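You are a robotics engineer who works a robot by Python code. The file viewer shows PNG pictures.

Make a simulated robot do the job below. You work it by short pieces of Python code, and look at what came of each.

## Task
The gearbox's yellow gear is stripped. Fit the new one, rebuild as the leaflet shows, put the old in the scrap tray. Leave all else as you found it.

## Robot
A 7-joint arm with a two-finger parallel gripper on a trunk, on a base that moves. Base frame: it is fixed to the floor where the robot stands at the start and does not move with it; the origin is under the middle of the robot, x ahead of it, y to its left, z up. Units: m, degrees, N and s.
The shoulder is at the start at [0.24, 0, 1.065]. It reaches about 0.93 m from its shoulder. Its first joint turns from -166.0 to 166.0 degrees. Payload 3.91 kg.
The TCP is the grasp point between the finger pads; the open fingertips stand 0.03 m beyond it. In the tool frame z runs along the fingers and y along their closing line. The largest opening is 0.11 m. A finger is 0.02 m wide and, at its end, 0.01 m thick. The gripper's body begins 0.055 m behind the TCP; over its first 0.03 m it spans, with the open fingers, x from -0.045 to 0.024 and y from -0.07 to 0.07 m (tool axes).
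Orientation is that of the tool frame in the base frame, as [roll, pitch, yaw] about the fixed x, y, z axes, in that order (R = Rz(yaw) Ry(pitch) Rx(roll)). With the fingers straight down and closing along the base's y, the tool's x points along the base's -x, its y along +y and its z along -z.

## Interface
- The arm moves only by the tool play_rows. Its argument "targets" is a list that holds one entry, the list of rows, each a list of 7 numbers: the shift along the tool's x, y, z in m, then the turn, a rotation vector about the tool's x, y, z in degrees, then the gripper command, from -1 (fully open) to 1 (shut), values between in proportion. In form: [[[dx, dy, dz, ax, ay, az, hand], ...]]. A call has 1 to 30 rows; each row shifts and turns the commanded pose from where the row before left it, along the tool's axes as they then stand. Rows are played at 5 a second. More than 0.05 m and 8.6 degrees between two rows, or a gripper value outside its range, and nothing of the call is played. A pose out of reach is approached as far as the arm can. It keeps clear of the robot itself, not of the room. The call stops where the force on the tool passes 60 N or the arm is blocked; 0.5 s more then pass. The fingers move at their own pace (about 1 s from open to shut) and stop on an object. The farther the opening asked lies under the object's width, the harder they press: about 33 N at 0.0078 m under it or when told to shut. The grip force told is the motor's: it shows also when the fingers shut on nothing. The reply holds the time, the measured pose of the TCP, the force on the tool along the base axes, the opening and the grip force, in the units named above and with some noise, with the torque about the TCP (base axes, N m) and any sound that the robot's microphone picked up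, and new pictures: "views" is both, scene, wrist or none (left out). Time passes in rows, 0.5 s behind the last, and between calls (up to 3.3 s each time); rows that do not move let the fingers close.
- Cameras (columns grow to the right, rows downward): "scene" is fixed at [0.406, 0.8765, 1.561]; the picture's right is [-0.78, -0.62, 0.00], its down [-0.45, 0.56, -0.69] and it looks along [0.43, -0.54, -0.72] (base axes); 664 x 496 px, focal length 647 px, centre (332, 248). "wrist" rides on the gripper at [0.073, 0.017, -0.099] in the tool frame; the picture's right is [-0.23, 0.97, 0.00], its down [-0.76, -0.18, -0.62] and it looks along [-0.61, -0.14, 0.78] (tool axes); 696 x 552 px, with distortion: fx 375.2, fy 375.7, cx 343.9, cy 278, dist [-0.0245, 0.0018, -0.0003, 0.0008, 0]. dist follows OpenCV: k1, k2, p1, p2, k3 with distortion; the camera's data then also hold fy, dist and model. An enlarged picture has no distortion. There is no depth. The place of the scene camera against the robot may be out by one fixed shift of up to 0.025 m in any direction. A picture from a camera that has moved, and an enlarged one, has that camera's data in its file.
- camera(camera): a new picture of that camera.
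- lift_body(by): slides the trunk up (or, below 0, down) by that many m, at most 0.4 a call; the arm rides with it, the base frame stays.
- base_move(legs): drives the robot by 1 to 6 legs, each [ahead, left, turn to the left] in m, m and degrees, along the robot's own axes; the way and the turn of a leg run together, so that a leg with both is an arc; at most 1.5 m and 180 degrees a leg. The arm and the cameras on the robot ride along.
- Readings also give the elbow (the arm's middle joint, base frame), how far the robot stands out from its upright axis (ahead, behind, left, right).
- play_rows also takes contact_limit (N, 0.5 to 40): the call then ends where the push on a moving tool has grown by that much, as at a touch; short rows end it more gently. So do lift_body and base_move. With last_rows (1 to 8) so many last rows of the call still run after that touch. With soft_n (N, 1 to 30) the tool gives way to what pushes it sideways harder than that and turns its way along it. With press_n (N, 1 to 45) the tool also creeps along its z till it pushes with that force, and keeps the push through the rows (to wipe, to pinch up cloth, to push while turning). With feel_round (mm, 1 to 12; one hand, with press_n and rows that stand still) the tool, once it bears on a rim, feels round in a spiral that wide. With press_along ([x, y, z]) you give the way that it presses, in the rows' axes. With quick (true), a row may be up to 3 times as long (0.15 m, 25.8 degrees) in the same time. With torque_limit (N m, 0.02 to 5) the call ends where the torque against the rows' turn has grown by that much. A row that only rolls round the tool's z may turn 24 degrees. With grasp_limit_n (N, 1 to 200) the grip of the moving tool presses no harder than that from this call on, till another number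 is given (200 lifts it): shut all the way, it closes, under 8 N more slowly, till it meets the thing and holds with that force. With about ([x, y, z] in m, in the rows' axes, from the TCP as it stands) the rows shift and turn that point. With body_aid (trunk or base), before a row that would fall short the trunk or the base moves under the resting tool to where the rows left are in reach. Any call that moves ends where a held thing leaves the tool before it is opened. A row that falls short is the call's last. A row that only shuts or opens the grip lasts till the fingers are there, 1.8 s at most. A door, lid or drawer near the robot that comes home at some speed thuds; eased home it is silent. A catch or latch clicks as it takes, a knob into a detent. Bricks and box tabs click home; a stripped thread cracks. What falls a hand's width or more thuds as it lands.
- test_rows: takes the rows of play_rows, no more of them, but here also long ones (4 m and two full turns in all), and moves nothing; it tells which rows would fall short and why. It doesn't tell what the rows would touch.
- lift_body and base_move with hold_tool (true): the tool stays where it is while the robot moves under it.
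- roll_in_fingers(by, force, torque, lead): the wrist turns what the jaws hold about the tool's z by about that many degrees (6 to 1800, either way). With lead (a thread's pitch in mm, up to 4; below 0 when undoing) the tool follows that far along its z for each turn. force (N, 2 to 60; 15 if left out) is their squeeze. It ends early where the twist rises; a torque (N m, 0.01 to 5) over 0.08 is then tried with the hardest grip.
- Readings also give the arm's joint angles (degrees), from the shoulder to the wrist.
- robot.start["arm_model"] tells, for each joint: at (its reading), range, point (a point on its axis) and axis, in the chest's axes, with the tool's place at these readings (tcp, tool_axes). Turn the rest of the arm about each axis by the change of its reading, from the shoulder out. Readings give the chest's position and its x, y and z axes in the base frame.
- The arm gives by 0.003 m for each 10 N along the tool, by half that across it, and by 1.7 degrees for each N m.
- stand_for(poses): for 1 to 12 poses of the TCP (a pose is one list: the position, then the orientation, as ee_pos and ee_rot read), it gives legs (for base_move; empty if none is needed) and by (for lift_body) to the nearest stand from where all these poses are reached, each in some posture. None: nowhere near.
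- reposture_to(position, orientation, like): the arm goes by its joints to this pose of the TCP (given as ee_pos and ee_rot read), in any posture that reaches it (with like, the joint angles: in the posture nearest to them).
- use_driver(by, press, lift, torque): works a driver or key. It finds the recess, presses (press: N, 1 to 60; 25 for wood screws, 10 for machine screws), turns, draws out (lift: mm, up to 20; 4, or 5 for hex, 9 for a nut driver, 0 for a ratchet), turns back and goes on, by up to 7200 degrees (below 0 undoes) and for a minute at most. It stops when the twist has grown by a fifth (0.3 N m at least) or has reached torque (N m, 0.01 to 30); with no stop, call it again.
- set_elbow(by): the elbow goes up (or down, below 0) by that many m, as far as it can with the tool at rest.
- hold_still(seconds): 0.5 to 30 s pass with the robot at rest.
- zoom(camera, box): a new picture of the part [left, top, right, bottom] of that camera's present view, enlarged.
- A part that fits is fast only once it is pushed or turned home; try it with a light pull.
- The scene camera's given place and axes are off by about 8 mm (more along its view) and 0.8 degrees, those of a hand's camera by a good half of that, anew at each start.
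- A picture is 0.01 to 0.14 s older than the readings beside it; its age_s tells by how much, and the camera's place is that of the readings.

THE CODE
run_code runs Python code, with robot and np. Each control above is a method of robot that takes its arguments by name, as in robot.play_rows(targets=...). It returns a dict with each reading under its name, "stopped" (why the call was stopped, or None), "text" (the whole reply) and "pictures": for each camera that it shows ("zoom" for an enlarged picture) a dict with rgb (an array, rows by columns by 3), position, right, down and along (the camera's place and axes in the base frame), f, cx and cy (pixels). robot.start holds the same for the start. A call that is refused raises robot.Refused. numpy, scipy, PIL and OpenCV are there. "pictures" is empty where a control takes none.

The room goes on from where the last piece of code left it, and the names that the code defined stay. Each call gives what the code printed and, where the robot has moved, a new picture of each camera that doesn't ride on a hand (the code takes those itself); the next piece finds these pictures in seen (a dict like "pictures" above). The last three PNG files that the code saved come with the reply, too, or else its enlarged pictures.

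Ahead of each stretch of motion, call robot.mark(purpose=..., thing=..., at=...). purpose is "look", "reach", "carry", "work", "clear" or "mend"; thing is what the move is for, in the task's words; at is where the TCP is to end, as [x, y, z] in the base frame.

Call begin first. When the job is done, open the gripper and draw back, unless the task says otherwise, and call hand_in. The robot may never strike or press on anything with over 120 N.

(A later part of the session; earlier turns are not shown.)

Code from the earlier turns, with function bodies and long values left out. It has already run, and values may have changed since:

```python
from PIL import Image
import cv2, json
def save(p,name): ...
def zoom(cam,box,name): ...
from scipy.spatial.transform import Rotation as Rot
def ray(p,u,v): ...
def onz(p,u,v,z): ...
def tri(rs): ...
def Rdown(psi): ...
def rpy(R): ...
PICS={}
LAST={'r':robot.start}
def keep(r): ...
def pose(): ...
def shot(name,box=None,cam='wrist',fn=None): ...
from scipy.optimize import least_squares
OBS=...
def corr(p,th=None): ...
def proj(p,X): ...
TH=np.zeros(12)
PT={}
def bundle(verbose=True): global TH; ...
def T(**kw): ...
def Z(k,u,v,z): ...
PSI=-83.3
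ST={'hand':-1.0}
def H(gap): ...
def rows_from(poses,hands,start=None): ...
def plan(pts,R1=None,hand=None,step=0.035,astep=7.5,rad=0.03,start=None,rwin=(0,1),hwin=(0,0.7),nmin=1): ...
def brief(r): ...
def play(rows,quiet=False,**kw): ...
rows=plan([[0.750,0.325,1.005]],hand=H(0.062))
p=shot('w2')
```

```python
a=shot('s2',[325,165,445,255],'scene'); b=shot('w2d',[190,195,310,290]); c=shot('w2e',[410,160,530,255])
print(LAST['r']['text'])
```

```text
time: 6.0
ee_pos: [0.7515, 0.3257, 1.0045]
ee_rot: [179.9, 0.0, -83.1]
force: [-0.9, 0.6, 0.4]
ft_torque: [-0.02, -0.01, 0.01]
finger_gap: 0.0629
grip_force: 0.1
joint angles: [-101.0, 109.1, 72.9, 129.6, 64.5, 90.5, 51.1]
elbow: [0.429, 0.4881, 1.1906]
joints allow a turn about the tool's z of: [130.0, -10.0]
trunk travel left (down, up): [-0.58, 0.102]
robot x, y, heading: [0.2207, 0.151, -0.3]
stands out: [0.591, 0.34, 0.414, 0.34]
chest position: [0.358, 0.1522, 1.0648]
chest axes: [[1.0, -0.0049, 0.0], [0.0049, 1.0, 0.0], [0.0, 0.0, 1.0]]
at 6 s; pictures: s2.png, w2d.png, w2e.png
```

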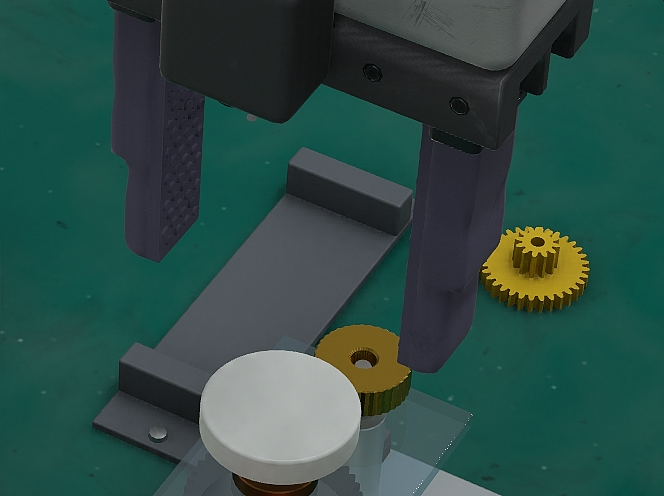

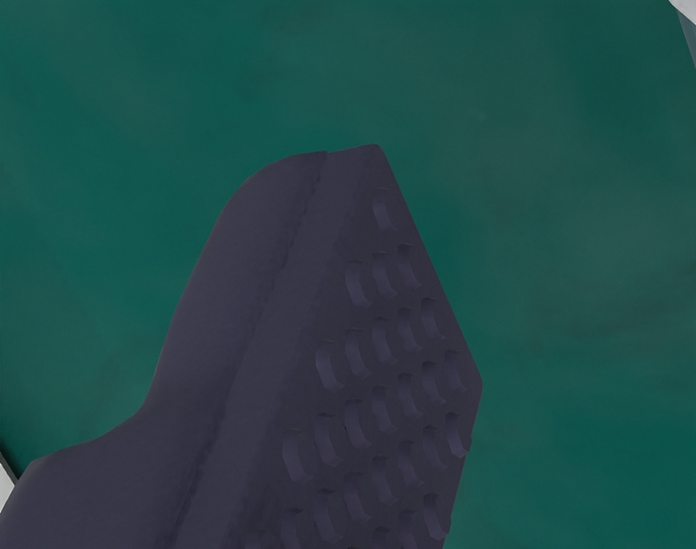

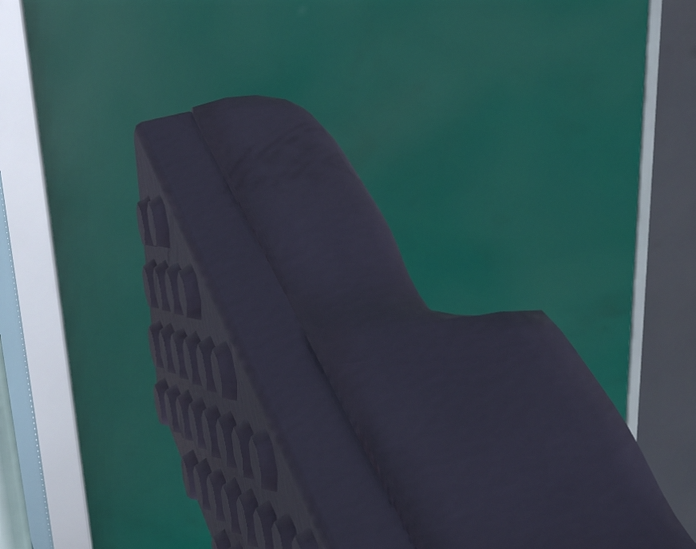

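```python
OBS['studF']['w2a']=(342.5,307.5); OBS['shB']['w2c']=(299,75); OBS['shY']['w2c']=(399,187.5); OBS['studN']['w2c']=(422,463); OBS['hexN']['w2c']=(339,373); OBS['plateNR']['w2c']=(596,221); OBS['plateNL']['w2c']=(231,290)
OBS['covNR']={'w1b':(493,243),'s_b':(318,273),'w2c':(595,427)}
OBS['covNL']={'w1b':(555,499),'s_b':(122,181),'w2c':(259,485)}
OBS['covFR']={'w1a':(93,310),'s_a':(585,130),'w2a':(576,116)}
OBS['mot']={'w1b':(322,374),'w2c':(346,203)}
OBS['blkNtop']['w2c']=(570,329)
bundle()
def camtool(p):
    q=corr(p); C=np.array([p['right'],p['down'],p['along']]).T
    Rt=C@CN.T; t=p['position']-Rt@cN; return t,Rt
a=np.radians(13.08); b=np.radians(38.6)
al=np.array([-np.sin(b)*np.cos(a),-np.sin(b)*np.sin(a),np.cos(b)]); ri=np.array([-np.sin(a),np.cos(a),0]); CN=np.array([ri,np.cross(al,ri),al]).T; cN=np.array([0.0731,0.0170,-0.0986])
print(CN.T)
for k in('w0','w1','w2'):
    t,Rt=camtool(PICS[k]); print(k,t,rpy(Rt),PICS[k]['tcp'])
def toolray(k,u,v):
    t,Rt=camtool(PICS[k]); o,d=ray(corr(PICS[k]),u,v); return Rt.T@(o-t),Rt.T@d
def toolz(k,u,v,z):
    o,d=toolray(k,u,v); return o+d*(z-o[2])/d[2]
print(toolz('w2d',377,144,.03),toolz('w2d',483,383,.03),toolz('w2e',135,124,.03),toolz('w1a',6,110,.03),toolz('w1a',95,268,.03))
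```

```text
plateFR [0.7179 0.2322 0.8109] [('w0z', 0.45), ('w1a', 0.09), ('s_a', 0.24)]
plateNR [0.6874 0.4784 0.8136] [('w1c', 0.31), ('s_box', 0.55), ('w2c', 0.11)]
plateNL [0.7705 0.4885 0.8137] [('w1b', 0.24), ('s_box', 0.58), ('w2c', 0.14)]
studN [0.7349 0.436  0.9254] [('w1b', 0.11), ('s_b', 0.08), ('w2c', 0.06)]
studF [0.7535 0.285  0.9247] [('w1a', 0.17), ('s_a', 0.36), ('w2a', 0.1)]
shY [0.7352 0.3922 0.913 ] [('w1b', 0.07), ('s_b', 0.06), ('w2c', 0.03)]
shB [0.7477 0.3717 0.9131] [('w1b', 0.08), ('s_b', 0.26), ('w2c', 0.12)]
shO [0.7407 0.3467 0.9131] [('w1a', 0.07), ('s_a', 0.08)]
hexN [0.7468 0.4613 0.8752] [('w1b', 0.14), ('s_b', 0.09), ('w2c', 0.08)]
blkF [0.7244 0.2797 0.8131] [('w0z', 0.25), ('w1a', 0.17), ('s_a', 0.25)]
blkNtop [0.7015 0.4672 0.8622] [('w1b', 0.13), ('s_b', 0.2), ('w2c', 0.3)]
covNR [0.7063 0.4426 0.9144] [('w1b', 0.32), ('s_b', 0.2), ('w2c', 0.22)]
covNL [0.7612 0.4491 0.9142] [('w1b', 0.2), ('s_b', 0.42), ('w2c', 0.36)]
covFR [0.7271 0.2719 0.9132] [('w1a', 0.31), ('s_a', 0.49), ('w2a', 0.17)]
mot [0.7429 0.4127 0.8878] [('w1b', 0.03), ('w2c', 0.03)]
wrist t mm [-1.1436  2.4054  1.7483] r deg [ 0.0893 -0.0961  0.3682] sd [0.8945 2.2601 2.5923] [0.2043 0.1757 0.1073]
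scene [ 11.9809 -23.4947  -2.0609] [0.3496 0.5844 0.0529]
[[-0.2263  0.9741  0.    ]
 [-0.7612 -0.1769 -0.6239]
 [-0.6077 -0.1412  0.7815]]
w0 [0.4185 0.248  1.0426] [-179.9541   -0.035   179.9296] [0.42   0.2481 1.043 ]
w1 [0.639  0.397  1.0426] [-179.9523    0.0158  179.72  ] [0.6389 0.3982 1.0435]
w2 [0.7506 0.3263 1.0044] [179.9135   0.023  -83.052 ] [0.7515 0.3257 1.0045]
[ 0.0072 -0.0354  0.03  ] [-0.0134 -0.0353  0.03  ] [0.007 0.034 0.03 ] [ 0.0072 -0.0606  0.03  ] [-0.0137 -0.0607  0.03  ]
at 6 s; pictures: none, as the robot has not moved
```

```python
from scipy.ndimage import map_coordinates, gaussian_filter
def circ(c,r,ang): return np.stack([c[0]+r*np.cos(ang),c[1]+r*np.sin(ang),np.full_like(ang,c[2])],-1)
def rect(k,c,half=0.03,n=600,tool=False):
    # top view of the horizontal plane through c: right = +x, up = +y
    q=corr(PICS[k]); g=(np.arange(n)-(n-1)/2)/n*2*half
    X,Y=np.meshgrid(g,-g); P=np.stack([c[0]+X.ravel(),c[1]+Y.ravel(),np.full(n*n,c[2])],-1)
    if tool:
        t,Rt=camtool(PICS[k]); P=P@Rt.T+t
    uv=proj(q,P).astype(np.float32)
    return cv2.remap(np.asarray(q['rgb']).astype(np.uint8),uv[:,0].reshape(n,n),uv[:,1].reshape(n,n),cv2.INTER_CUBIC)
def edges(k,c,r,dr=0.002,side='far',span=75,tool=False):
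    q=corr(PICS[k]); im=gaussian_filter(np.asarray(q['rgb']).astype(float),(0.8,0.8,0))
    t,Rt=camtool(PICS[k]) if tool else (np.zeros(3),np.eye(3)); o=Rt.T@(q['position']-t)
    a0=np.arctan2(c[1]-o[1],c[0]-o[0])+(np.pi if side=='near' else 0)
    out=[]; rs=np.linspace(r-dr,r+dr,61)
    for a in a0+np.radians(np.arange(-span,span+.1,3)):
        uv=proj(q,np.stack([c[0]+rs*np.cos(a),c[1]+rs*np.sin(a),np.full(61,c[2])],-1)@Rt.T+t)
        if uv.min()<1 or uv[:,0].max()>im.shape[1]-2 or uv[:,1].max()>im.shape[0]-2: continue
        v=np.stack([map_coordinates(im[...,j],[uv[:,1],uv[:,0]],order=1) for j in range(3)],-1)
        g=np.linalg.norm(v[2:]-v[:-2],axis=1); out.append(uv[1+np.argmax(g)])
    return np.array(out)
def fitc(ks,c,r,fixz=False,fixr=False,dr=0.002,tool=False,**kw):
    c=np.array(c,float)
    for it in range(3):
        RS=[]
        for k in ks:
            q=corr(PICS[k]); RS+=[(toolray(k,*uv) if tool else ray(q,*uv)) for uv in edges(k,c,r,dr/(1+it),tool=tool,**kw)]
        O=np.array([x[0] for x in RS]);D=np.array([x[1] for x in RS]); z0,r0=c[2],r
        def f(v):
            P=O+D*((v[2]-O[:,2])/D[:,2])[:,None]
            return np.r_[np.hypot(P[:,0]-v[0],P[:,1]-v[1])-v[3],[(v[2]-z0)*1000*fixz,(v[3]-r0)*1000*fixr]]*1e3
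        s=least_squares(f,np.r_[c,r],loss='soft_l1',f_scale=0.1,x_scale=.001); c,r=s.x[:3],s.x[3]
    return c,round(float(r),5),round(float(np.median(abs(s.fun))),3)
def overlay(k,circs,fn,tool=False):
    q=corr(PICS[k]); im=np.asarray(q['rgb']).astype(np.uint8).copy()
    t,Rt=camtool(PICS[k]) if tool else (np.zeros(3),np.eye(3))
    for c,r in circs:
        for u,v in proj(q,np.r_[circ(c,r,np.radians(np.arange(0,360,6.))),[c]]@Rt.T+t): cv2.circle(im,(int(round(u)),int(round(v))),1,(255,0,255),-1)
    Image.fromarray(im).save(fn)
c0=T(w1a=(359,448),s_a=(402,123),w2b=(314,270))[0]; print(c0)
cw,rw,e=fitc(['w1a','s_a','w2b'],c0,0.02); print(cw,rw,e)
print(fitc(['w2b'],cw,rw,fixz=True))
cs=[(cw,rw),(cw-[0,0,.007],rw),(np.r_[cw[:2],.914],.011),(np.r_[cw[:2],.918],.011)]
overlay('w2b',cs[:2],'o1.png'); overlay('s_a',cs,'o2.png'); overlay('w1a',cs,'o3.png')
```

```text
[0.7543 0.3211 0.9374]
[0.7541 0.3218 0.9384] 0.01968 0.11
(array([0.7541, 0.3216, 0.9384]), 0.01983, 0.027)
at 6 s; pictures: o1.png, o2.png, o3.png
```

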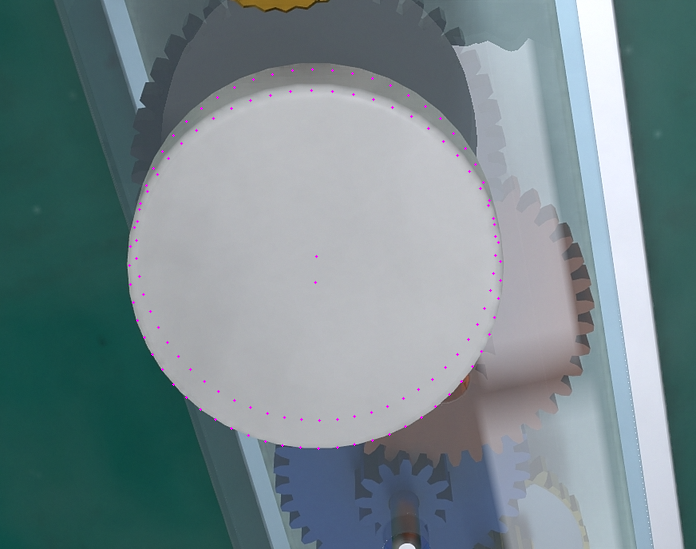

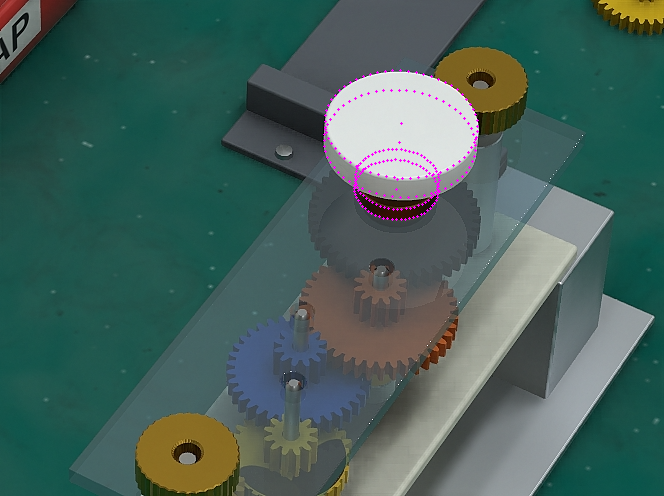

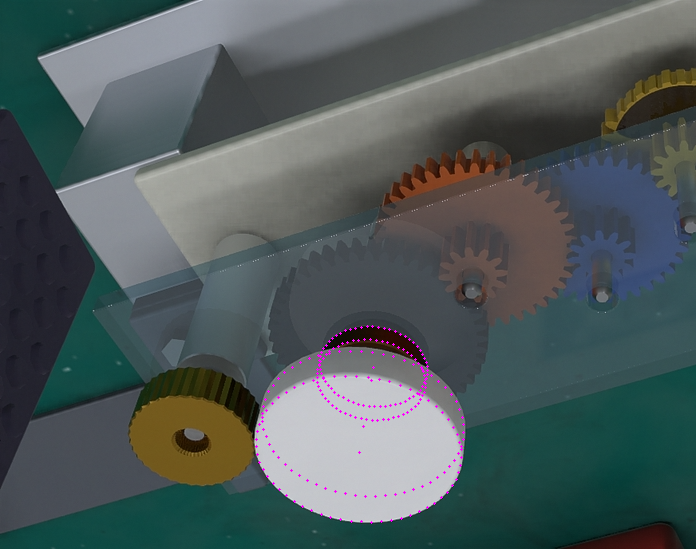

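```python
for k in('w2','w2a','w2d'): print(PICS[k]['position'],PICS[k]['along'])
AM=robot.start['arm_model']
def fk(q,chest,axes):
    M=np.eye(4)
    for j in range(7):
        Rj=Rot.from_rotvec(np.array(AM['axis'][j])/np.linalg.norm(AM['axis'][j])*np.radians(q[j]-AM['at'][j])).as_matrix(); pj=np.array(AM['point'][j]); A=np.eye(4);A[:3,:3]=Rj;A[:3,3]=pj-Rj@pj; M=M@A
    Cx=np.array(axes).T
    return Cx@(M@np.r_[AM['tcp'],1])[:3]+chest, Cx@M[:3,:3]@np.array(AM['tool_axes']).T
r=LAST['r']; t,Rt=fk(r['joint angles'],r['chest position'],r['chest axes']); print(t,rpy(Rt))
for i in range(3):
    r=keep(robot.hold_still(seconds=0.5)); p=shot('tmp',fn=False); t,Rt=camtool(p); print(r['time'],r['ee_pos'],r['ee_rot'],r['finger_gap'],r['force'],r['joint angles'],r['chest position'],t,rpy(Rt))
```

```text
[0.7427 0.2517 1.103 ] [ 0.0654  0.6205 -0.7815]
[0.7427 0.2517 1.103 ] [ 0.0654  0.6205 -0.7815]
[0.7427 0.2517 1.103 ] [ 0.0654  0.6205 -0.7815]
[0.7503 0.3261 1.0045] [179.8055   0.0503 -82.9493]
6.5 [0.7514, 0.3257, 1.0046] [179.9, 0.0, -83.2] 0.0629 [0.6, -0.8, -1.1] [-101.0, 109.0, 72.9, 129.6, 64.6, 90.5, 51.2] [0.358, 0.1522, 1.0648] [0.7505 0.3264 1.0045] [179.9699   0.0022 -83.125 ]
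7.0 [0.7514, 0.3257, 1.0046] [179.9, 0.0, -83.2] 0.0629 [-0.1, 0.0, -0.4] [-101.0, 109.0, 72.9, 129.6, 64.6, 90.5, 51.2] [0.358, 0.1522, 1.0648] [0.7511 0.3258 1.0038] [179.9167   0.0489 -83.1501]
7.5 [0.7514, 0.3257, 1.0046] [179.9, 0.0, -83.2] 0.0629 [0.2, -0.5, 1.1] [-101.0, 109.0, 72.9, 129.6, 64.6, 90.5, 51.2] [0.358, 0.1522, 1.0648] [0.7511 0.3259 1.0039] [179.9145   0.053  -83.1503]
at 8 s; pictures: scene
```

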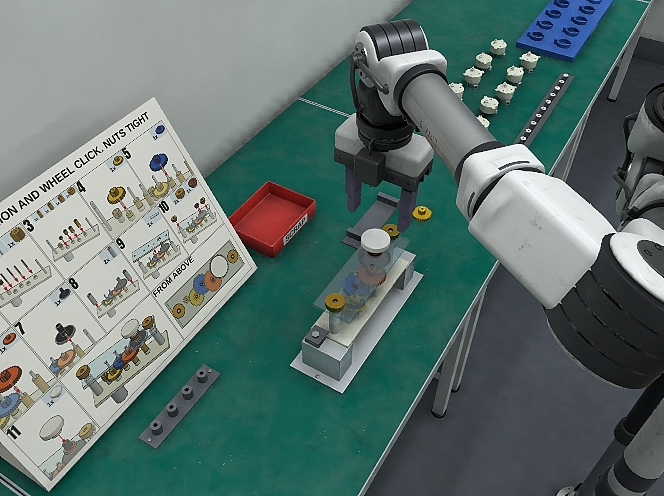

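```python
def corr(p,th=None):
    th=TH if th is None else th
    q=dict(p)
    if p['cam']=='wrist':
        C2=p['R']@CN@Rot.from_rotvec(th[3:6]).as_matrix(); q['position']=p['tcp']+p['R']@(cN+th[0:3])
    else:
        C=np.array([p['right'],p['down'],p['along']],float).T
        C2=C@Rot.from_rotvec(th[9:12]).as_matrix(); q['position']=np.array(p['position'])+th[6:9]
    q['right'],q['down'],q['along']=C2.T; return q
def camtool(p): return p['tcp'],p['R']
TH=np.zeros(12); bundle()
for z in (.025,.03): print(toolz('w2d',377,144,z),toolz('w2d',483,383,z),toolz('w2e',135,124,z),toolz('w1a',6,110,z),toolz('w1a',95,268,z))
cw,rw,e=fitc(['w1a','s_a','w2b'],cw,0.02); print(cw,rw,e); print(fitc(['w2b'],cw,rw,fixz=True))
```

```text
plateFR [0.7193 0.2331 0.8127] [('w0z', 0.33), ('w1a', 0.06), ('s_a', 0.21)]
plateNR [0.6886 0.4789 0.8134] [('w1c', 0.35), ('s_box', 0.41), ('w2c', 0.11)]
plateNL [0.7717 0.4893 0.8137] [('w1b', 0.21), ('s_box', 0.5), ('w2c', 0.14)]
studN [0.7362 0.4366 0.9256] [('w1b', 0.03), ('s_b', 0.1), ('w2c', 0.05)]
studF [0.7552 0.2856 0.9255] [('w1a', 0.13), ('s_a', 0.35), ('w2a', 0.14)]
shY [0.7367 0.3927 0.9133] [('w1b', 0.04), ('s_b', 0.08), ('w2c', 0.04)]
shB [0.7493 0.3722 0.9135] [('w1b', 0.11), ('s_b', 0.23), ('w2c', 0.08)]
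shO [0.7423 0.3472 0.9136] [('w1a', 0.06), ('s_a', 0.07)]
hexN [0.7481 0.462  0.8753] [('w1b', 0.11), ('s_b', 0.1), ('w2c', 0.04)]
blkF [0.7258 0.2804 0.8147] [('w0z', 0.41), ('w1a', 0.24), ('s_a', 0.34)]
blkNtop [0.7027 0.4677 0.8622] [('w1b', 0.15), ('s_b', 0.17), ('w2c', 0.28)]
covNR [0.7076 0.4431 0.9145] [('w1b', 0.37), ('s_b', 0.19), ('w2c', 0.28)]
covNL [0.7625 0.4499 0.9143] [('w1b', 0.2), ('s_b', 0.39), ('w2c', 0.24)]
covFR [0.729  0.2724 0.9141] [('w1a', 0.33), ('s_a', 0.46), ('w2a', 0.03)]
mot [0.7443 0.4132 0.888 ] [('w1b', 0.06), ('w2c', 0.06)]
wrist t mm [-3.9581 -2.725  -0.0734] r deg [ 0.0764 -0.0143  0.1127] sd [1.4038 0.7833 2.9467] [0.2054 0.1765 0.1063]
scene [ 11.3679 -20.9804  -1.841 ] [ 0.4892  0.5385 -0.1356]
[ 0.0081 -0.0343  0.025 ] [-0.0117 -0.0341  0.025 ] [0.0083 0.0323 0.025 ] [ 0.008  -0.0586  0.025 ] [-0.0121 -0.0586  0.025 ]
[ 0.0056 -0.0362  0.03  ] [-0.0149 -0.0361  0.03  ] [0.0058 0.0331 0.03  ] [ 0.0055 -0.0615  0.03  ] [-0.0154 -0.0615  0.03  ]
[0.7558 0.3223 0.9392] 0.01961 0.109
(array([0.7557, 0.3221, 0.9392]), 0.01975, 0.021)
at 8 s; pictures: none, as the robot has not moved
```

```python
ZT=0.027
FOBS=[('w2d',(377,144),1,-1,0.0629),('w2d',(483,383),-1,-1,0.0629),('w2e',(135,124),1,1,0.0629),('w1a',(6,110),1,-1,0.1101),('w1a',(95,268),-1,-1,0.1101)]
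def bundle(verbose=True):
    global TH
    names=[n for n in OBS if len(OBS[n])>1]
    X0=[tri([ray(corr(PICS[k]),*uv) for k,uv in OBS[n].items()])[0] for n in names]
    sig=np.array([.004]*3+[np.radians(.35)]*3+[.015]*3+[np.radians(.6)]*3)
    def res(v,rep=False):
        th=v[:12]; out=[th/sig]; cache={}
        def cam(k):
            if k not in cache: cache[k]=corr(PICS[k],th)
            return cache[k]
        for i,n in enumerate(names):
            X=v[14+3*i:17+3*i]; l=[]
            for k,uv in OBS[n].items():
                q=cam(k); d=np.linalg.norm(X-q['position'])
                e=(proj(q,X)[0]-uv)*d/q['f']; s=np.hypot(1.0*d/q['f'],0.0003); out.append(e/s); l.append((k,round(float(np.linalg.norm(e))*1000,2)))
            if rep: print(n,X,l)
        for k,uv,sx,sy,g in FOBS:
            q=cam(k); X=q['tcp']+q['R']@np.array([sx*v[12],sy*(g/2+v[13]),ZT]); e=(proj(q,X)[0]-uv)*.14/q['f']; out.append(e/0.0003)
            if rep: print('finger',k,e*1e3)
        return np.concatenate(out)
    s=least_squares(res,np.concatenate([TH,[.01,.001]]+X0),x_scale=0.001,loss='soft_l1',f_scale=2.0)
    TH=s.x[:12]
    for i,n in enumerate(names): PT[n]=s.x[14+3*i:17+3*i]
    if verbose: res(s.x,True)
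    cov=np.linalg.inv(s.jac.T@s.jac); sd=np.sqrt(np.diag(cov))
    print('wrist t mm',TH[:3]*1e3,'r deg',np.degrees(TH[3:6]),'sd',sd[:3]*1e3,np.degrees(sd[3:6]),'finger',s.x[12:14]); print('scene',TH[6:9]*1e3,np.degrees(TH[9:]))
bundle()
cw,rw,e=fitc(['w1a','s_a','w2b'],T(w1a=(359,451),s_a=(402,123),w2b=(315,282))[0],0.02); print(cw,rw,e); print(fitc(['w2b'],cw,rw,fixz=True))
q=corr(PICS['s2']); print(proj(q,PICS['w2']['tcp']+np.array([[sx*.01,sy*.0325,ZT] for sx in(1,-1) for sy in (1,-1)])@PICS['w2']['R'].T))
```

```text
plateFR [0.719  0.2325 0.8059] [('w0z', 0.24), ('w1a', 0.05), ('s_a', 0.18)]
plateNR [0.6888 0.4791 0.8069] [('w1c', 0.33), ('s_box', 0.33), ('w2c', 0.1)]
plateNL [0.7719 0.4892 0.8071] [('w1b', 0.24), ('s_box', 0.44), ('w2c', 0.19)]
studN [0.7362 0.4366 0.9196] [('w1b', 0.04), ('s_b', 0.11), ('w2c', 0.11)]
studF [0.7547 0.2858 0.9198] [('w1a', 0.12), ('s_a', 0.33), ('w2a', 0.13)]
shY [0.7365 0.3928 0.9074] [('w1b', 0.03), ('s_b', 0.09), ('w2c', 0.05)]
shB [0.749  0.3723 0.9077] [('w1b', 0.1), ('s_b', 0.21), ('w2c', 0.08)]
shO [0.742  0.3473 0.9078] [('w1a', 0.06), ('s_a', 0.07)]
hexN [0.7482 0.4619 0.8692] [('w1b', 0.12), ('s_b', 0.12), ('w2c', 0.04)]
blkF [0.7257 0.2799 0.8077] [('w0z', 0.51), ('w1a', 0.19), ('s_a', 0.32)]
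blkNtop [0.7028 0.4678 0.8559] [('w1b', 0.21), ('s_b', 0.12), ('w2c', 0.3)]
covNR [0.7076 0.4432 0.9085] [('w1b', 0.45), ('s_b', 0.2), ('w2c', 0.33)]
covNL [0.7625 0.4499 0.9083] [('w1b', 0.21), ('s_b', 0.35), ('w2c', 0.21)]
covFR [0.7284 0.2726 0.9084] [('w1a', 0.31), ('s_a', 0.44), ('w2a', 0.05)]
mot [0.7442 0.4132 0.882 ] [('w1b', 0.05), ('w2c', 0.05)]
finger w2d [ 0.0508 -0.0116]
finger w2d [0.0082 0.1352]
finger w2e [0.0849 0.0316]
finger w1a [ 0.034  -0.0747]
finger w1a [-0.0195 -0.1293]
wrist t mm [-4.7348 -1.9682  5.4533] r deg [ 0.2445 -0.1946  0.1735] sd [0.688  0.3896 1.1793] [0.1723 0.0823 0.0932] finger [0.0097 0.0009]
scene [ 12.0539 -20.5344  -5.9404] [ 0.4024  0.6006 -0.0561]
[0.7554 0.3224 0.9333] 0.0197 0.065
(array([0.7553, 0.3223, 0.9333]), 0.01978, 0.02)
[[437.3941 312.0815]
 [198.1235 215.8014]
 [398.5899 362.0999]
 [157.0151 263.097 ]]
at 8 s; pictures: none, as the robot has not moved
```

```python
U=PT['studF']-PT['studN']; U[2]=0; print(np.linalg.norm(U)); U/=np.linalg.norm(U); V=np.array([-U[1],U[0],0]); PSI=float(np.degrees(np.arctan2(U[1],U[0]))); print(PSI,U,V)
O0=np.r_[PT['studN'][:2],0]
def G(u,v,z): return O0+U*u+V*v+[0,0,z]
def uv(X): return np.array([(X-O0)@U,(X-O0)@V,X[2]])
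WHEEL=np.array([0.7553,0.3223,0.948])
robot.mark(purpose='reach',thing='white wheel',at=list(WHEEL))
r=play(plan([WHEEL],hand=H(0.054),step=0.02))
def around(name,X,half=0.03,cam='wrist',fn=None,tool=False):
    p=shot('tmp',cam=cam,fn=False); q=corr(p); X=np.array(X,float)
    if tool: X=p['tcp']+p['R']@X
    c=proj(q,X)[0]; hh,ww=p['rgb'].shape[:2]; s=max(half*q['f']/((X-q['position'])@q['along']),hh/12); w=s*ww/hh
    c=[np.clip(c[0],w,ww-w),np.clip(c[1],s,hh-s)]
    return shot(name,[c[0]-w,c[1]-s,c[0]+w,c[1]+s],cam,fn)
around('w3',cw,.03); around('s3',cw,.03,'scene')
c,rr,e=fitc(['w3'],cw,rw,fixz=True,span=60); t,R=pose(); print(c,rr,e,R.T@(c-t))
```

```text
0.15199631001284755
-82.99618027797747 [ 0.1219 -0.9925  0.    ] [0.9925 0.1219 0.    ]
{'stopped': None, 'time': 8.8, 'ee_pos': [0.7555, 0.3212, 0.9505], 'ee_rot': [179.9, 0.0, -83.2], 'force': [-1.0, -0.5, -0.7], 'ft_torque': [-0.02, 0.0, 0.02], 'finger_gap': 0.0539, 'grip_force': 0.1, 'joint angles': [-99.1, 106.1, 80.8, 132.7, 72.0, 85.8, 48.7], "joints allow a turn about the tool's z of": [130.0, -40.0]} chest [0.358, 0.1522, 1.0648]
[0.7548 0.3236 0.9333] 0.01998 0.022 [-0.0025  0.0004  0.0172]
at 9 s; pictures: scene, w3.png, s3.png
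```

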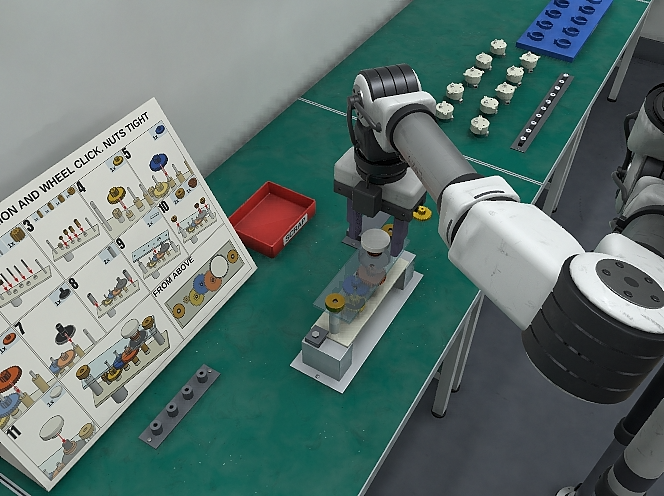

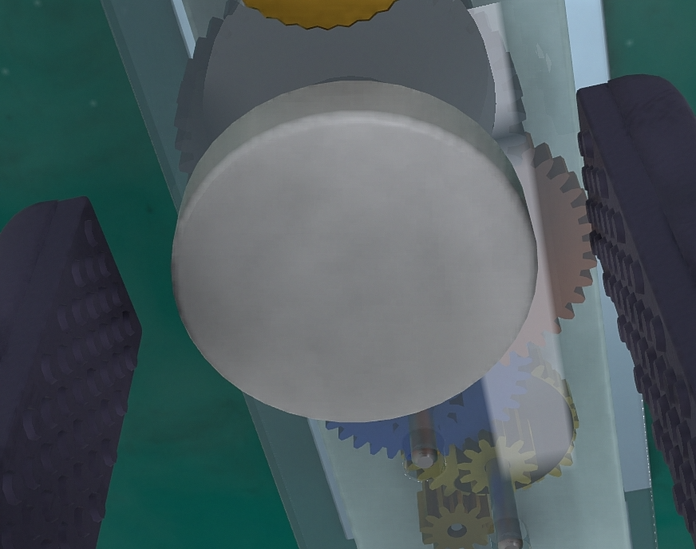

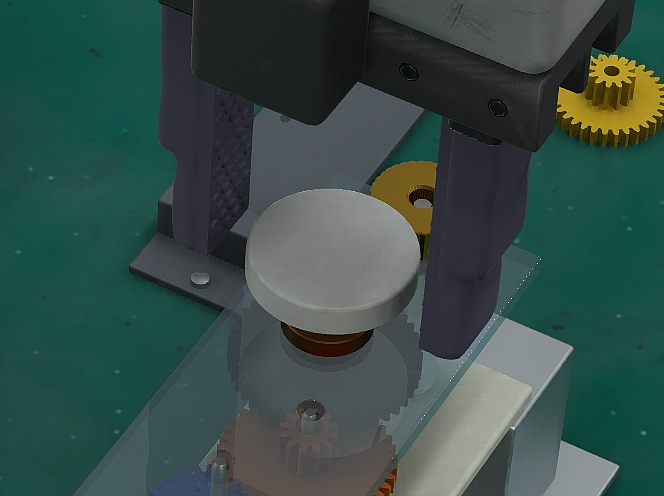

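```python
def campose(p):
    C=np.array([p['right'],p['down'],p['along']]).T; Rt=C@CN.T; return p['position']-Rt@cN,rpy(Rt)
print(campose(PICS['w3']))
r=LAST['r']; t,Rt=fk(r['joint angles'],r['chest position'],r['chest axes']); print(t,rpy(Rt))
print(proj(corr(PICS['w3']),np.array([PT['shB'],PT['shY'],PT['mot']])))
t,R=pose(); q=corr(PICS['s3']); print(proj(q,t+np.array([[sx*.0097,sy*.0279,ZT] for sx in(1,-1) for sy in (1,-1)])@R.T))
print(proj(corr(PICS['w3']),t+np.array([[sx*.0097,sy*.0279,ZT] for sx in(1,-1) for sy in (1,-1)])@R.T))
p=around('w3b',PT['studF'],.02); print(proj(corr(p),PT['studF']),campose(p))
p=around('w3c',PT['shB'],.02); print(proj(corr(p),np.array([PT['shB'],PT['shY'],PT['mot']])))
```

```text
(array([0.7561, 0.3212, 0.9482]), array([179.9656,   0.0012, -83.0985]))
[0.7548 0.3213 0.9489] [179.9148   0.062  -83.1995]
[[422.0188 453.9998]
 [507.7984 540.9792]
 [454.3374 523.3317]]
[[460.1823 294.4274]
 [248.6469 205.3433]
 [420.7426 346.2622]
 [207.3429 254.8553]]
[[577.9444  89.4276]
 [ 85.8897 195.7175]
 [595.7468 241.4169]
 [141.7887 331.0045]]
[[348.4599 276.2493]] (array([0.7561, 0.3212, 0.9482]), array([179.9656,   0.0012, -83.0985]))
[[345.8672 275.5456]
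 [506.6986 438.6265]
 [406.4625 405.5385]]
at 9 s; pictures: w3b.png, w3c.png
```

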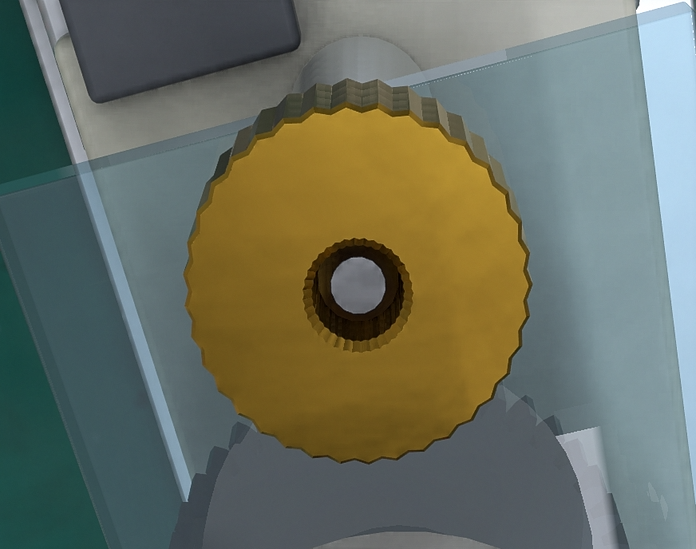

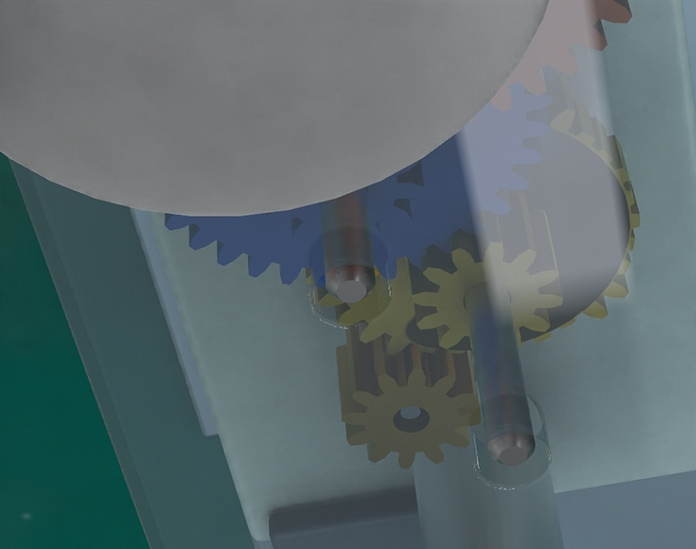

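```python
r=play([[-0.002,0.0003,0.001,0,0,0,H(0.048)],[0,0,0,0,0,0,1.0]])
around('w4',cw,.03,fn=False)
robot.mark(purpose='work',thing='white wheel',at=[0.7553,0.3225,0.972])
r=play([[0,0,-d,0,0,0,1.0] for d in (.002,.003,.004,.005,.005,.005)],contact_limit=38)
print(r['text'])
around('w5',[0,0,.022],.035,tool=True); around('s5',cw,.03,'scene');
```

```text
{'stopped': None, 'time': 9.8, 'ee_pos': [0.7539, 0.3234, 0.9482], 'ee_rot': [179.9, 0.0, -83.2], 'force': [0.2, -0.5, 0.8], 'ft_torque': [0.03, 0.01, -0.01], 'finger_gap': 0.0382, 'grip_force': 32.8, 'joint angles': [-99.4, 105.9, 81.0, 132.6, 72.2, 85.7, 49.0], "joints allow a turn about the tool's z of": [120.0, -40.0]} chest [0.3589, 0.1521, 1.0644]
{'stopped': None, 'time': 11.5, 'ee_pos': [0.7548, 0.3232, 0.972], 'ee_rot': [179.9, 0.0, -83.2], 'force': [-0.1, 0.4, 0.3], 'ft_torque': [-0.01, 0.01, -0.01], 'finger_gap': 0.0382, 'grip_force': 33.7, 'joint angles': [-99.9, 107.2, 77.4, 131.4, 68.9, 87.8, 49.8], "joints allow a turn about the tool's z of": [130.0, -30.0], 'heard': 'pop'} chest [0.359, 0.1521, 1.0644]
time: 11.5
ee_pos: [0.7548, 0.3232, 0.972]
ee_rot: [179.9, 0.0, -83.2]
force: [-0.1, 0.4, 0.3]
ft_torque: [-0.01, 0.01, -0.01]
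finger_gap: 0.0382
grip_force: 33.7
joint angles: [-99.9, 107.2, 77.4, 131.4, 68.9, 87.8, 49.8]
elbow: [0.437, 0.4936, 1.1806]
joints allow a turn about the tool's z of: [130.0, -30.0]
trunk travel left (down, up): [-0.58, 0.102]
robot x, y, heading: [0.2207, 0.151, -0.3]
stands out: [0.594, 0.34, 0.419, 0.34]
chest position: [0.359, 0.1521, 1.0644]
chest axes: [[1.0, -0.0049, 0.0], [0.0049, 1.0, 0.0], [0.0, 0.0, 1.0]]
heard: pop
at 12 s; pictures: scene, w5.png, s5.png
```

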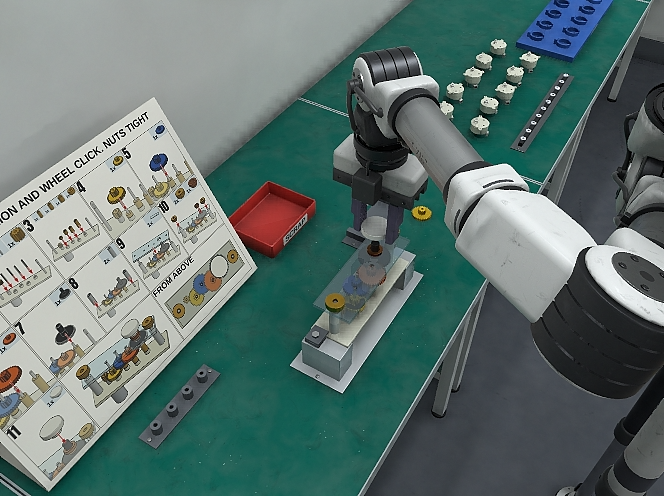

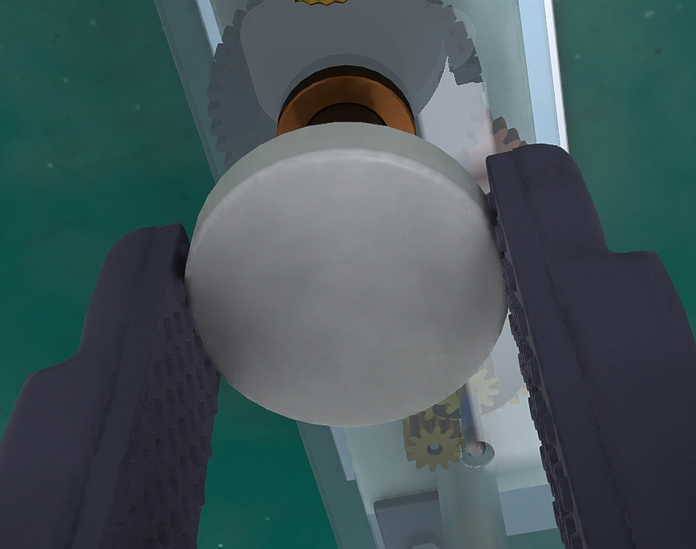

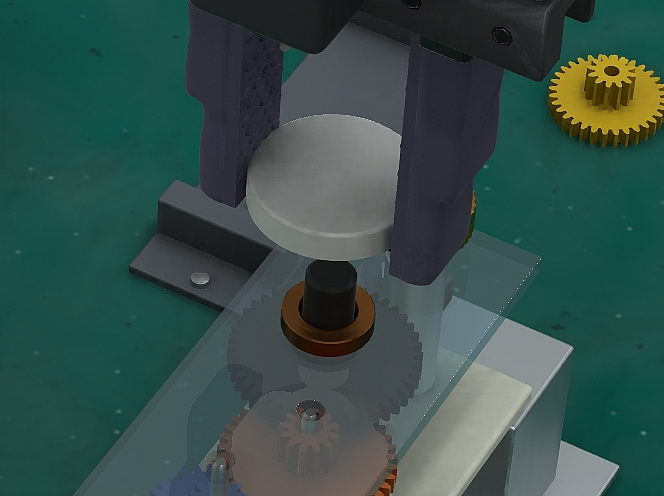

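```python
print(fitc(['w4'],[0,0,.015],.02,tool=True,fixr=True,span=65))
print(fitc(['w5'],[0,0,.019],.02,tool=True,fixr=True,span=65,dr=.004))
t,R=pose(); X,e=T(w5=(347,297),s5=(333,174)); print(X,e,R.T@(X-t))
print('leaf',uv(Z('s0',257,268,.805)),uv(Z('s0',46,491,.805)))
print('rack end',uv(Z('s0',205,364,.807)),uv(Z('s0',221,374,.807)))
print('rest',uv(Z('s_c',43,400,.807)),uv(Z('s_c',402,159,.807)))
print('tray',[uv(Z('s_box',u,v,.835)) for u,v in [(116,3),(221,46),(124,150),(22,88)]])
print('new gear',uv(Z('s_c',525,202,.821)))
for n in PT: print(n,uv(PT[n]))
print(uv(t))
rows=plan([t+[0,0,.015],G(0.135,0.125,0.987),G(0.135,0.125,0.86)],rad=0.04); print(len(rows),robot.test_rows(targets=[rows])['text'])
```

```text
(array([-0.0001, -0.0002,  0.0159]), 0.02, 0.029)
(array([-0.0006, -0.0003,  0.0164]), 0.02, 0.037)
[0.7556 0.3229 0.9562] [0.84 0.84] [ 0.0004 -0.0008  0.0158]
leaf [0.0772 0.1882 0.805 ] [-0.3445  0.1902  0.805 ]
rack end [-0.1073  0.1426  0.807 ] [-0.1087  0.1139  0.807 ]
rest [0.1952 0.1033 0.807 ] [0.3357 0.0647 0.807 ]
tray [array([0.2327, 0.2717, 0.835 ]), array([0.2329, 0.1767, 0.835 ]), array([0.1057, 0.1759, 0.835 ]), array([0.1188, 0.2744, 0.835 ])]
new gear [0.3228 0.0206 0.821 ]
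plateFR [ 0.2005 -0.0419  0.8059]
plateNR [-0.0479 -0.0419  0.8069]
plateNL [-0.0479  0.0419  0.8071]
studN [0.     0.     0.9196]
studF [0.152  0.     0.9198]
shY [ 0.0436 -0.005   0.9074]
shB [0.0654 0.0049 0.9077]
shO [ 0.0894 -0.0051  0.9078]
hexN [-0.0237  0.015   0.8692]
blkF [ 0.1543 -0.0295  0.8077]
blkNtop [-0.035  -0.0293  0.8559]
covNR [-0.01   -0.0276  0.9085]
covNL [-0.0099  0.0278  0.9083]
covFR [ 0.1619 -0.0277  0.9084]
mot [0.0242 0.0051 0.882 ]
[0.1149 0.0047 0.972 ]
9 every row is in reach
at 12 s; pictures: scene
```

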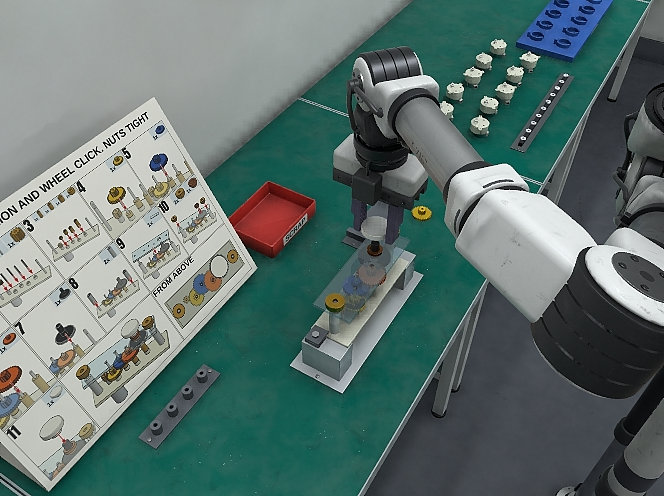

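```python
PARK={}
dest=G(0.10,0.118,0.839)
robot.mark(purpose='carry',thing='white wheel',at=list(dest))
t,R=pose()
r=play(plan([t+[0,0,.008],G(0.10,0.118,0.98),G(0.10,0.118,0.848)],rad=0.05))
r=play([[0,0,.002,0,0,0,1.0]]*8,contact_limit=3)
around('w6',[0,0,.022],.035,tool=True); around('s6',dest-[0,0,.02],.03,'scene');
print(campose(PICS['w6']))
```

```text
{'stopped': None, 'time': 13.9, 'ee_pos': [0.8651, 0.3515, 0.8491], 'ee_rot': [179.9, 0.0, -83.2], 'force': [-1.0, 0.9, 0.8], 'ft_torque': [-0.01, -0.01, 0.03], 'finger_gap': 0.0382, 'grip_force': 32.2, 'joint angles': [-82.6, 98.7, 97.5, 113.6, 84.9, 79.7, 52.8], "joints allow a turn about the tool's z of": [120.0, -220.0]} chest [0.3589, 0.1521, 1.0645]
{'stopped': "stopped in row 8: the force on the tool changed by as much as was asked; the commanded pose now lies on the row's line, as far along as the tool got", 'time': 16.2, 'ee_pos': [0.8666, 0.3519, 0.8338], 'ee_rot': [179.9, 0.0, -83.2], 'force': [-0.2, 0.0, -0.1], 'ft_torque': [0.0, 0.0, 0.01], 'finger_gap': 0.0382, 'grip_force': 33.2, 'joint angles': [-82.2, 97.8, 99.0, 113.3, 86.3, 78.8, 52.7], "joints allow a turn about the tool's z of": [120.0, -220.0], 'stopped in row 8': "the force on the tool changed by as much as was asked; the commanded pose now lies on the row's line, as far along as the tool got"} chest [0.3589, 0.1521, 1.0644]
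(array([0.8643, 0.3522, 0.8344]), array([179.9492,  -0.0732, -83.1575]))
at 16 s; pictures: scene, w6.png, s6.png
```

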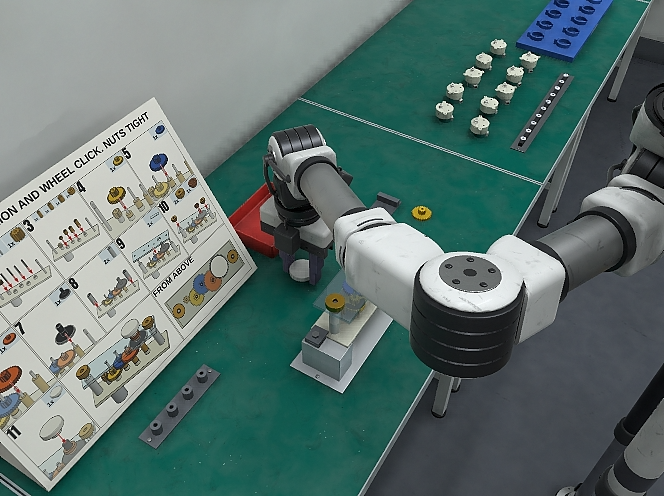

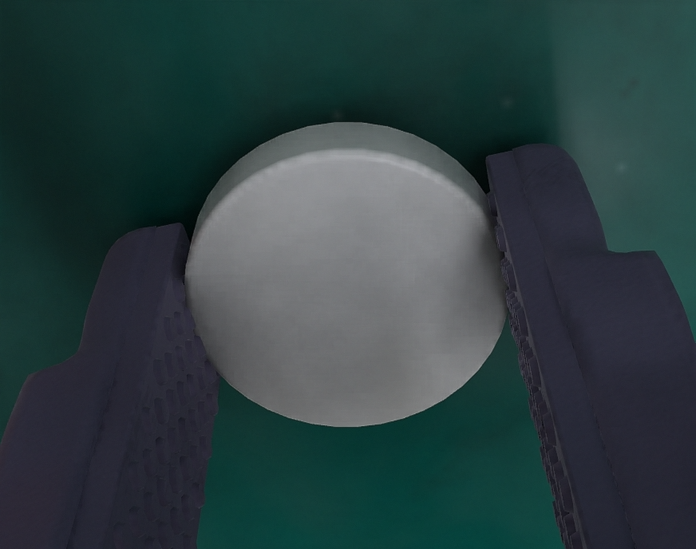

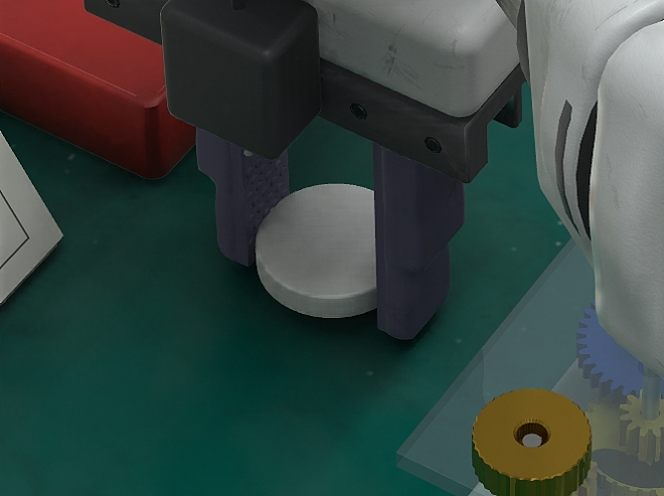

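```python
def best():
    t,R=pose(); p=shot('tmp',fn=False); return (t+campose(p)[0])/2,R
PARK['wheel']=best()[0]
robot.mark(purpose='clear',thing='white wheel',at=list(G(0.10,0.118,0.975)))
r=play([[0,0,0,0,0,0,H(0.052)]],quiet=True); around('wpark_wheel',[0,0,.022],.035,tool=True,fn=False)
BK=np.array([0.7552,0.3229,0.0])
robot.mark(purpose='reach',thing='brown bush',at=list(BK+[0,0,.936]))
t,R=best()
r=play(plan([np.r_[t[:2],0.985],BK+[0,0,.985],BK+[0,0,.955]],hand=H(0.036),hwin=(0.3,0.8),rad=0.05,start=(t,R)))
p=around('w7',BK+[0,0,.915],.025); around('s7',BK+[0,0,.915],.03,'scene'); around('w7b',PT['studF'],.025,fn=False); around('w7c',PT['shY'],.025)
print(campose(p)); print(proj(corr(PICS['w7c']),np.array([PT['shB'],PT['shY'],PT['mot']])))
```

```text
{'stopped': None, 'time': 19.3, 'ee_pos': [0.7527, 0.3222, 0.9539], 'ee_rot': [-179.7, 0.1, -82.6], 'force': [0.4, 0.4, -0.5], 'ft_torque': [0.0, -0.03, 0.02], 'finger_gap': 0.0353, 'grip_force': 0.1, 'joint angles': [-100.0, 106.2, 79.8, 133.0, 71.5, 86.1, 48.6], "joints allow a turn about the tool's z of": [130.0, -40.0]} chest [0.3589, 0.1521, 1.0645]
(array([0.7514, 0.3224, 0.9527]), array([-179.685 ,   -0.032 ,  -82.6849]))
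[[195.5941 116.0081]
 [347.8207 273.7602]
 [258.1421 245.4015]]
at 19 s; pictures: scene, w7.png, s7.png, w7c.png
```

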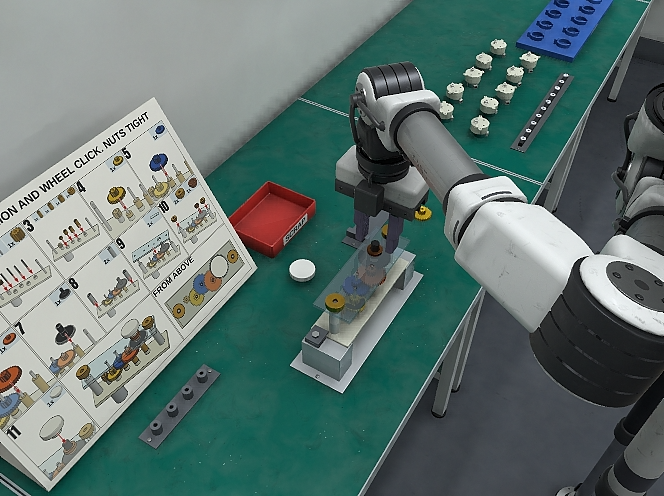

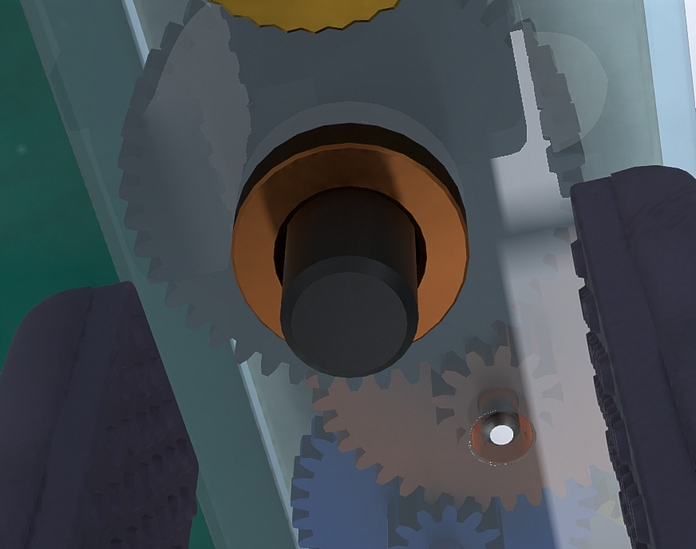

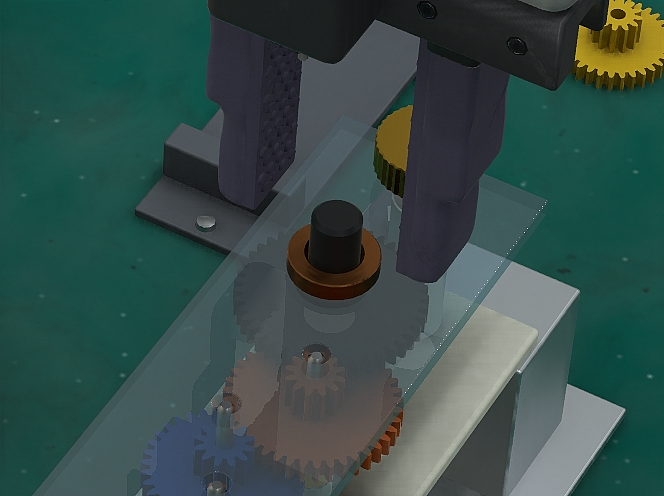

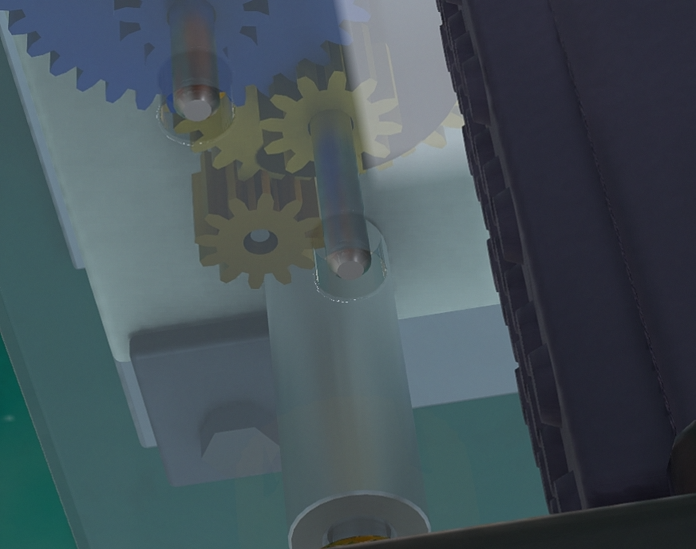

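```python
def E(*a): return Rot.from_euler('xyz',a,degrees=True).as_matrix()
cp,cR=np.array([0.639,0.398,1.043]),E(180,0,179.72)
def rel(p0,R0,p1,R1):
    global cp,cR
    cp=cp+cR@(R0.T@(np.array(p1)-p0)); cR=cR@R0.T@R1; print(cp,rpy(cR))
rel([0.6389,0.3982,1.0435],E(180,0,179.7),[.75,.325,1.005],Rdown(-83.3))
rel([0.7514,0.3257,1.0046],E(179.9,0,-83.2),WHEEL,Rdown(PSI))
cp=cp+cR@np.array([-.002,.0003,.001-.024]); print(cp)
rel([0.7548,0.3232,0.972],E(179.9,0,-83.2),G(.1,.118,.848),Rdown(PSI))
cp=cp+cR@np.array([0,0,cp[2]-.834]); print(cp)
rel(PARK['wheel'],E(179.9,0,-83.2),BK+[0,0,.955],Rdown(PSI))
def loc(keys,obs,fing=None,gap=None):
    # obs: [(pic,point,(u,v))]; fing: [(scene pic,sx,sy,(u,v))]
    p=PICS[keys[0]]; c,e=campose(p); t0=(p.setdefault('tcp0',p['tcp'])+c)/2; R0=Rot.from_matrix([p.setdefault('R0',p['R']),E(*e)]).mean().as_matrix()
    def f(v):
        for k in keys: PICS[k]['tcp']=t0+v[:3]; PICS[k]['R']=Rot.from_rotvec(v[3:]).as_matrix()@R0
        out=[v[:3]/.0008,v[3:]/np.radians(.07)]
        for k,X,q_ in obs:
            X=PT[X] if isinstance(X,str) else X; q=corr(PICS[k]); out.append((proj(q,X)[0]-q_)*np.linalg.norm(X-q['position'])/q['f']/.00025)
        for k,sx,sy,q_ in fing or []:
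            q=corr(PICS[k]); X=p['tcp']+p['R']@np.array([sx*.0097,sy*(gap/2+.0009),ZT]); out.append((proj(q,X)[0]-q_)*np.linalg.norm(X-q['position'])/q['f']/.0004)
        return np.concatenate(out)
    s=least_squares(f,np.zeros(6),x_scale=.001); f(s.x); print('loc',p['tcp'],rpy(p['R']),'shift',s.x[:3]*1e3,'res',np.round(s.fun[6:],1)); return p['tcp'],p['R']
def spot(k,X,r,dr=.001):
    c,rr,e=fitc([k],X,r,fixz=True,span=178,dr=dr); print('spot',k,c,rr,e); return proj(corr(PICS[k]),c)[0]
t,R=loc(['w7','w7b','w7c','s7'],[('w7','shO',(501,435)),('w7c','shB',(197,110)),('w7c','shY',(349,270)),('w7b','studF',spot('w7b',PT['studF'],.0018))],[('s7',-1,1,(397,271)),('s7',1,-1,(295,163))],0.0353)
print('hub top',T(w7=(349,323),s7=(337,217))); print('bush top',T(w7=(350,257),s7=(334,254)))
cb=T(w7=(350,257),s7=(334,254))[0]; ch=T(w7=(349,323),s7=(337,217))[0]
overlay('w7',[(cb,.011),(cb-[0,0,.004],.011),(cb,.007),(ch,.005),(ch-[0,0,.001],.006)],'o1.png'); overlay('s7',[(cb,.011),(cb-[0,0,.004],.011),(ch,.005)],'o2.png')
```

```text
[0.7501 0.3248 1.0045] [180.     0.   -83.28]
[0.7541 0.3214 0.9479] [-179.9      -0.0004  -83.0762]
[0.7535 0.3234 0.9709]
[0.8646 0.3522 0.8473] [-179.8      -0.0011  -82.8724]
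[0.8646 0.3523 0.834 ]
[0.7539 0.3224 0.9543] [-179.7      -0.0021  -82.6685]
spot w7b [0.7543 0.2851 0.9198] 0.00201 0.013
loc [0.7528 0.3229 0.9539] [-179.6948    0.0384  -82.6215] shift [0.7647 0.5755 0.6493] res [ 0.4  0.4 -0.1  0.2  0.1 -0.3 -1.   0.3 -0.1  0.9 -0.7 -1. ]
hub top (array([0.7551, 0.3226, 0.925 ]), array([0.07, 0.07]))
bush top (array([0.7551, 0.3227, 0.9129]), array([0.05, 0.05]))
at 19 s; pictures: o1.png, o2.png
```

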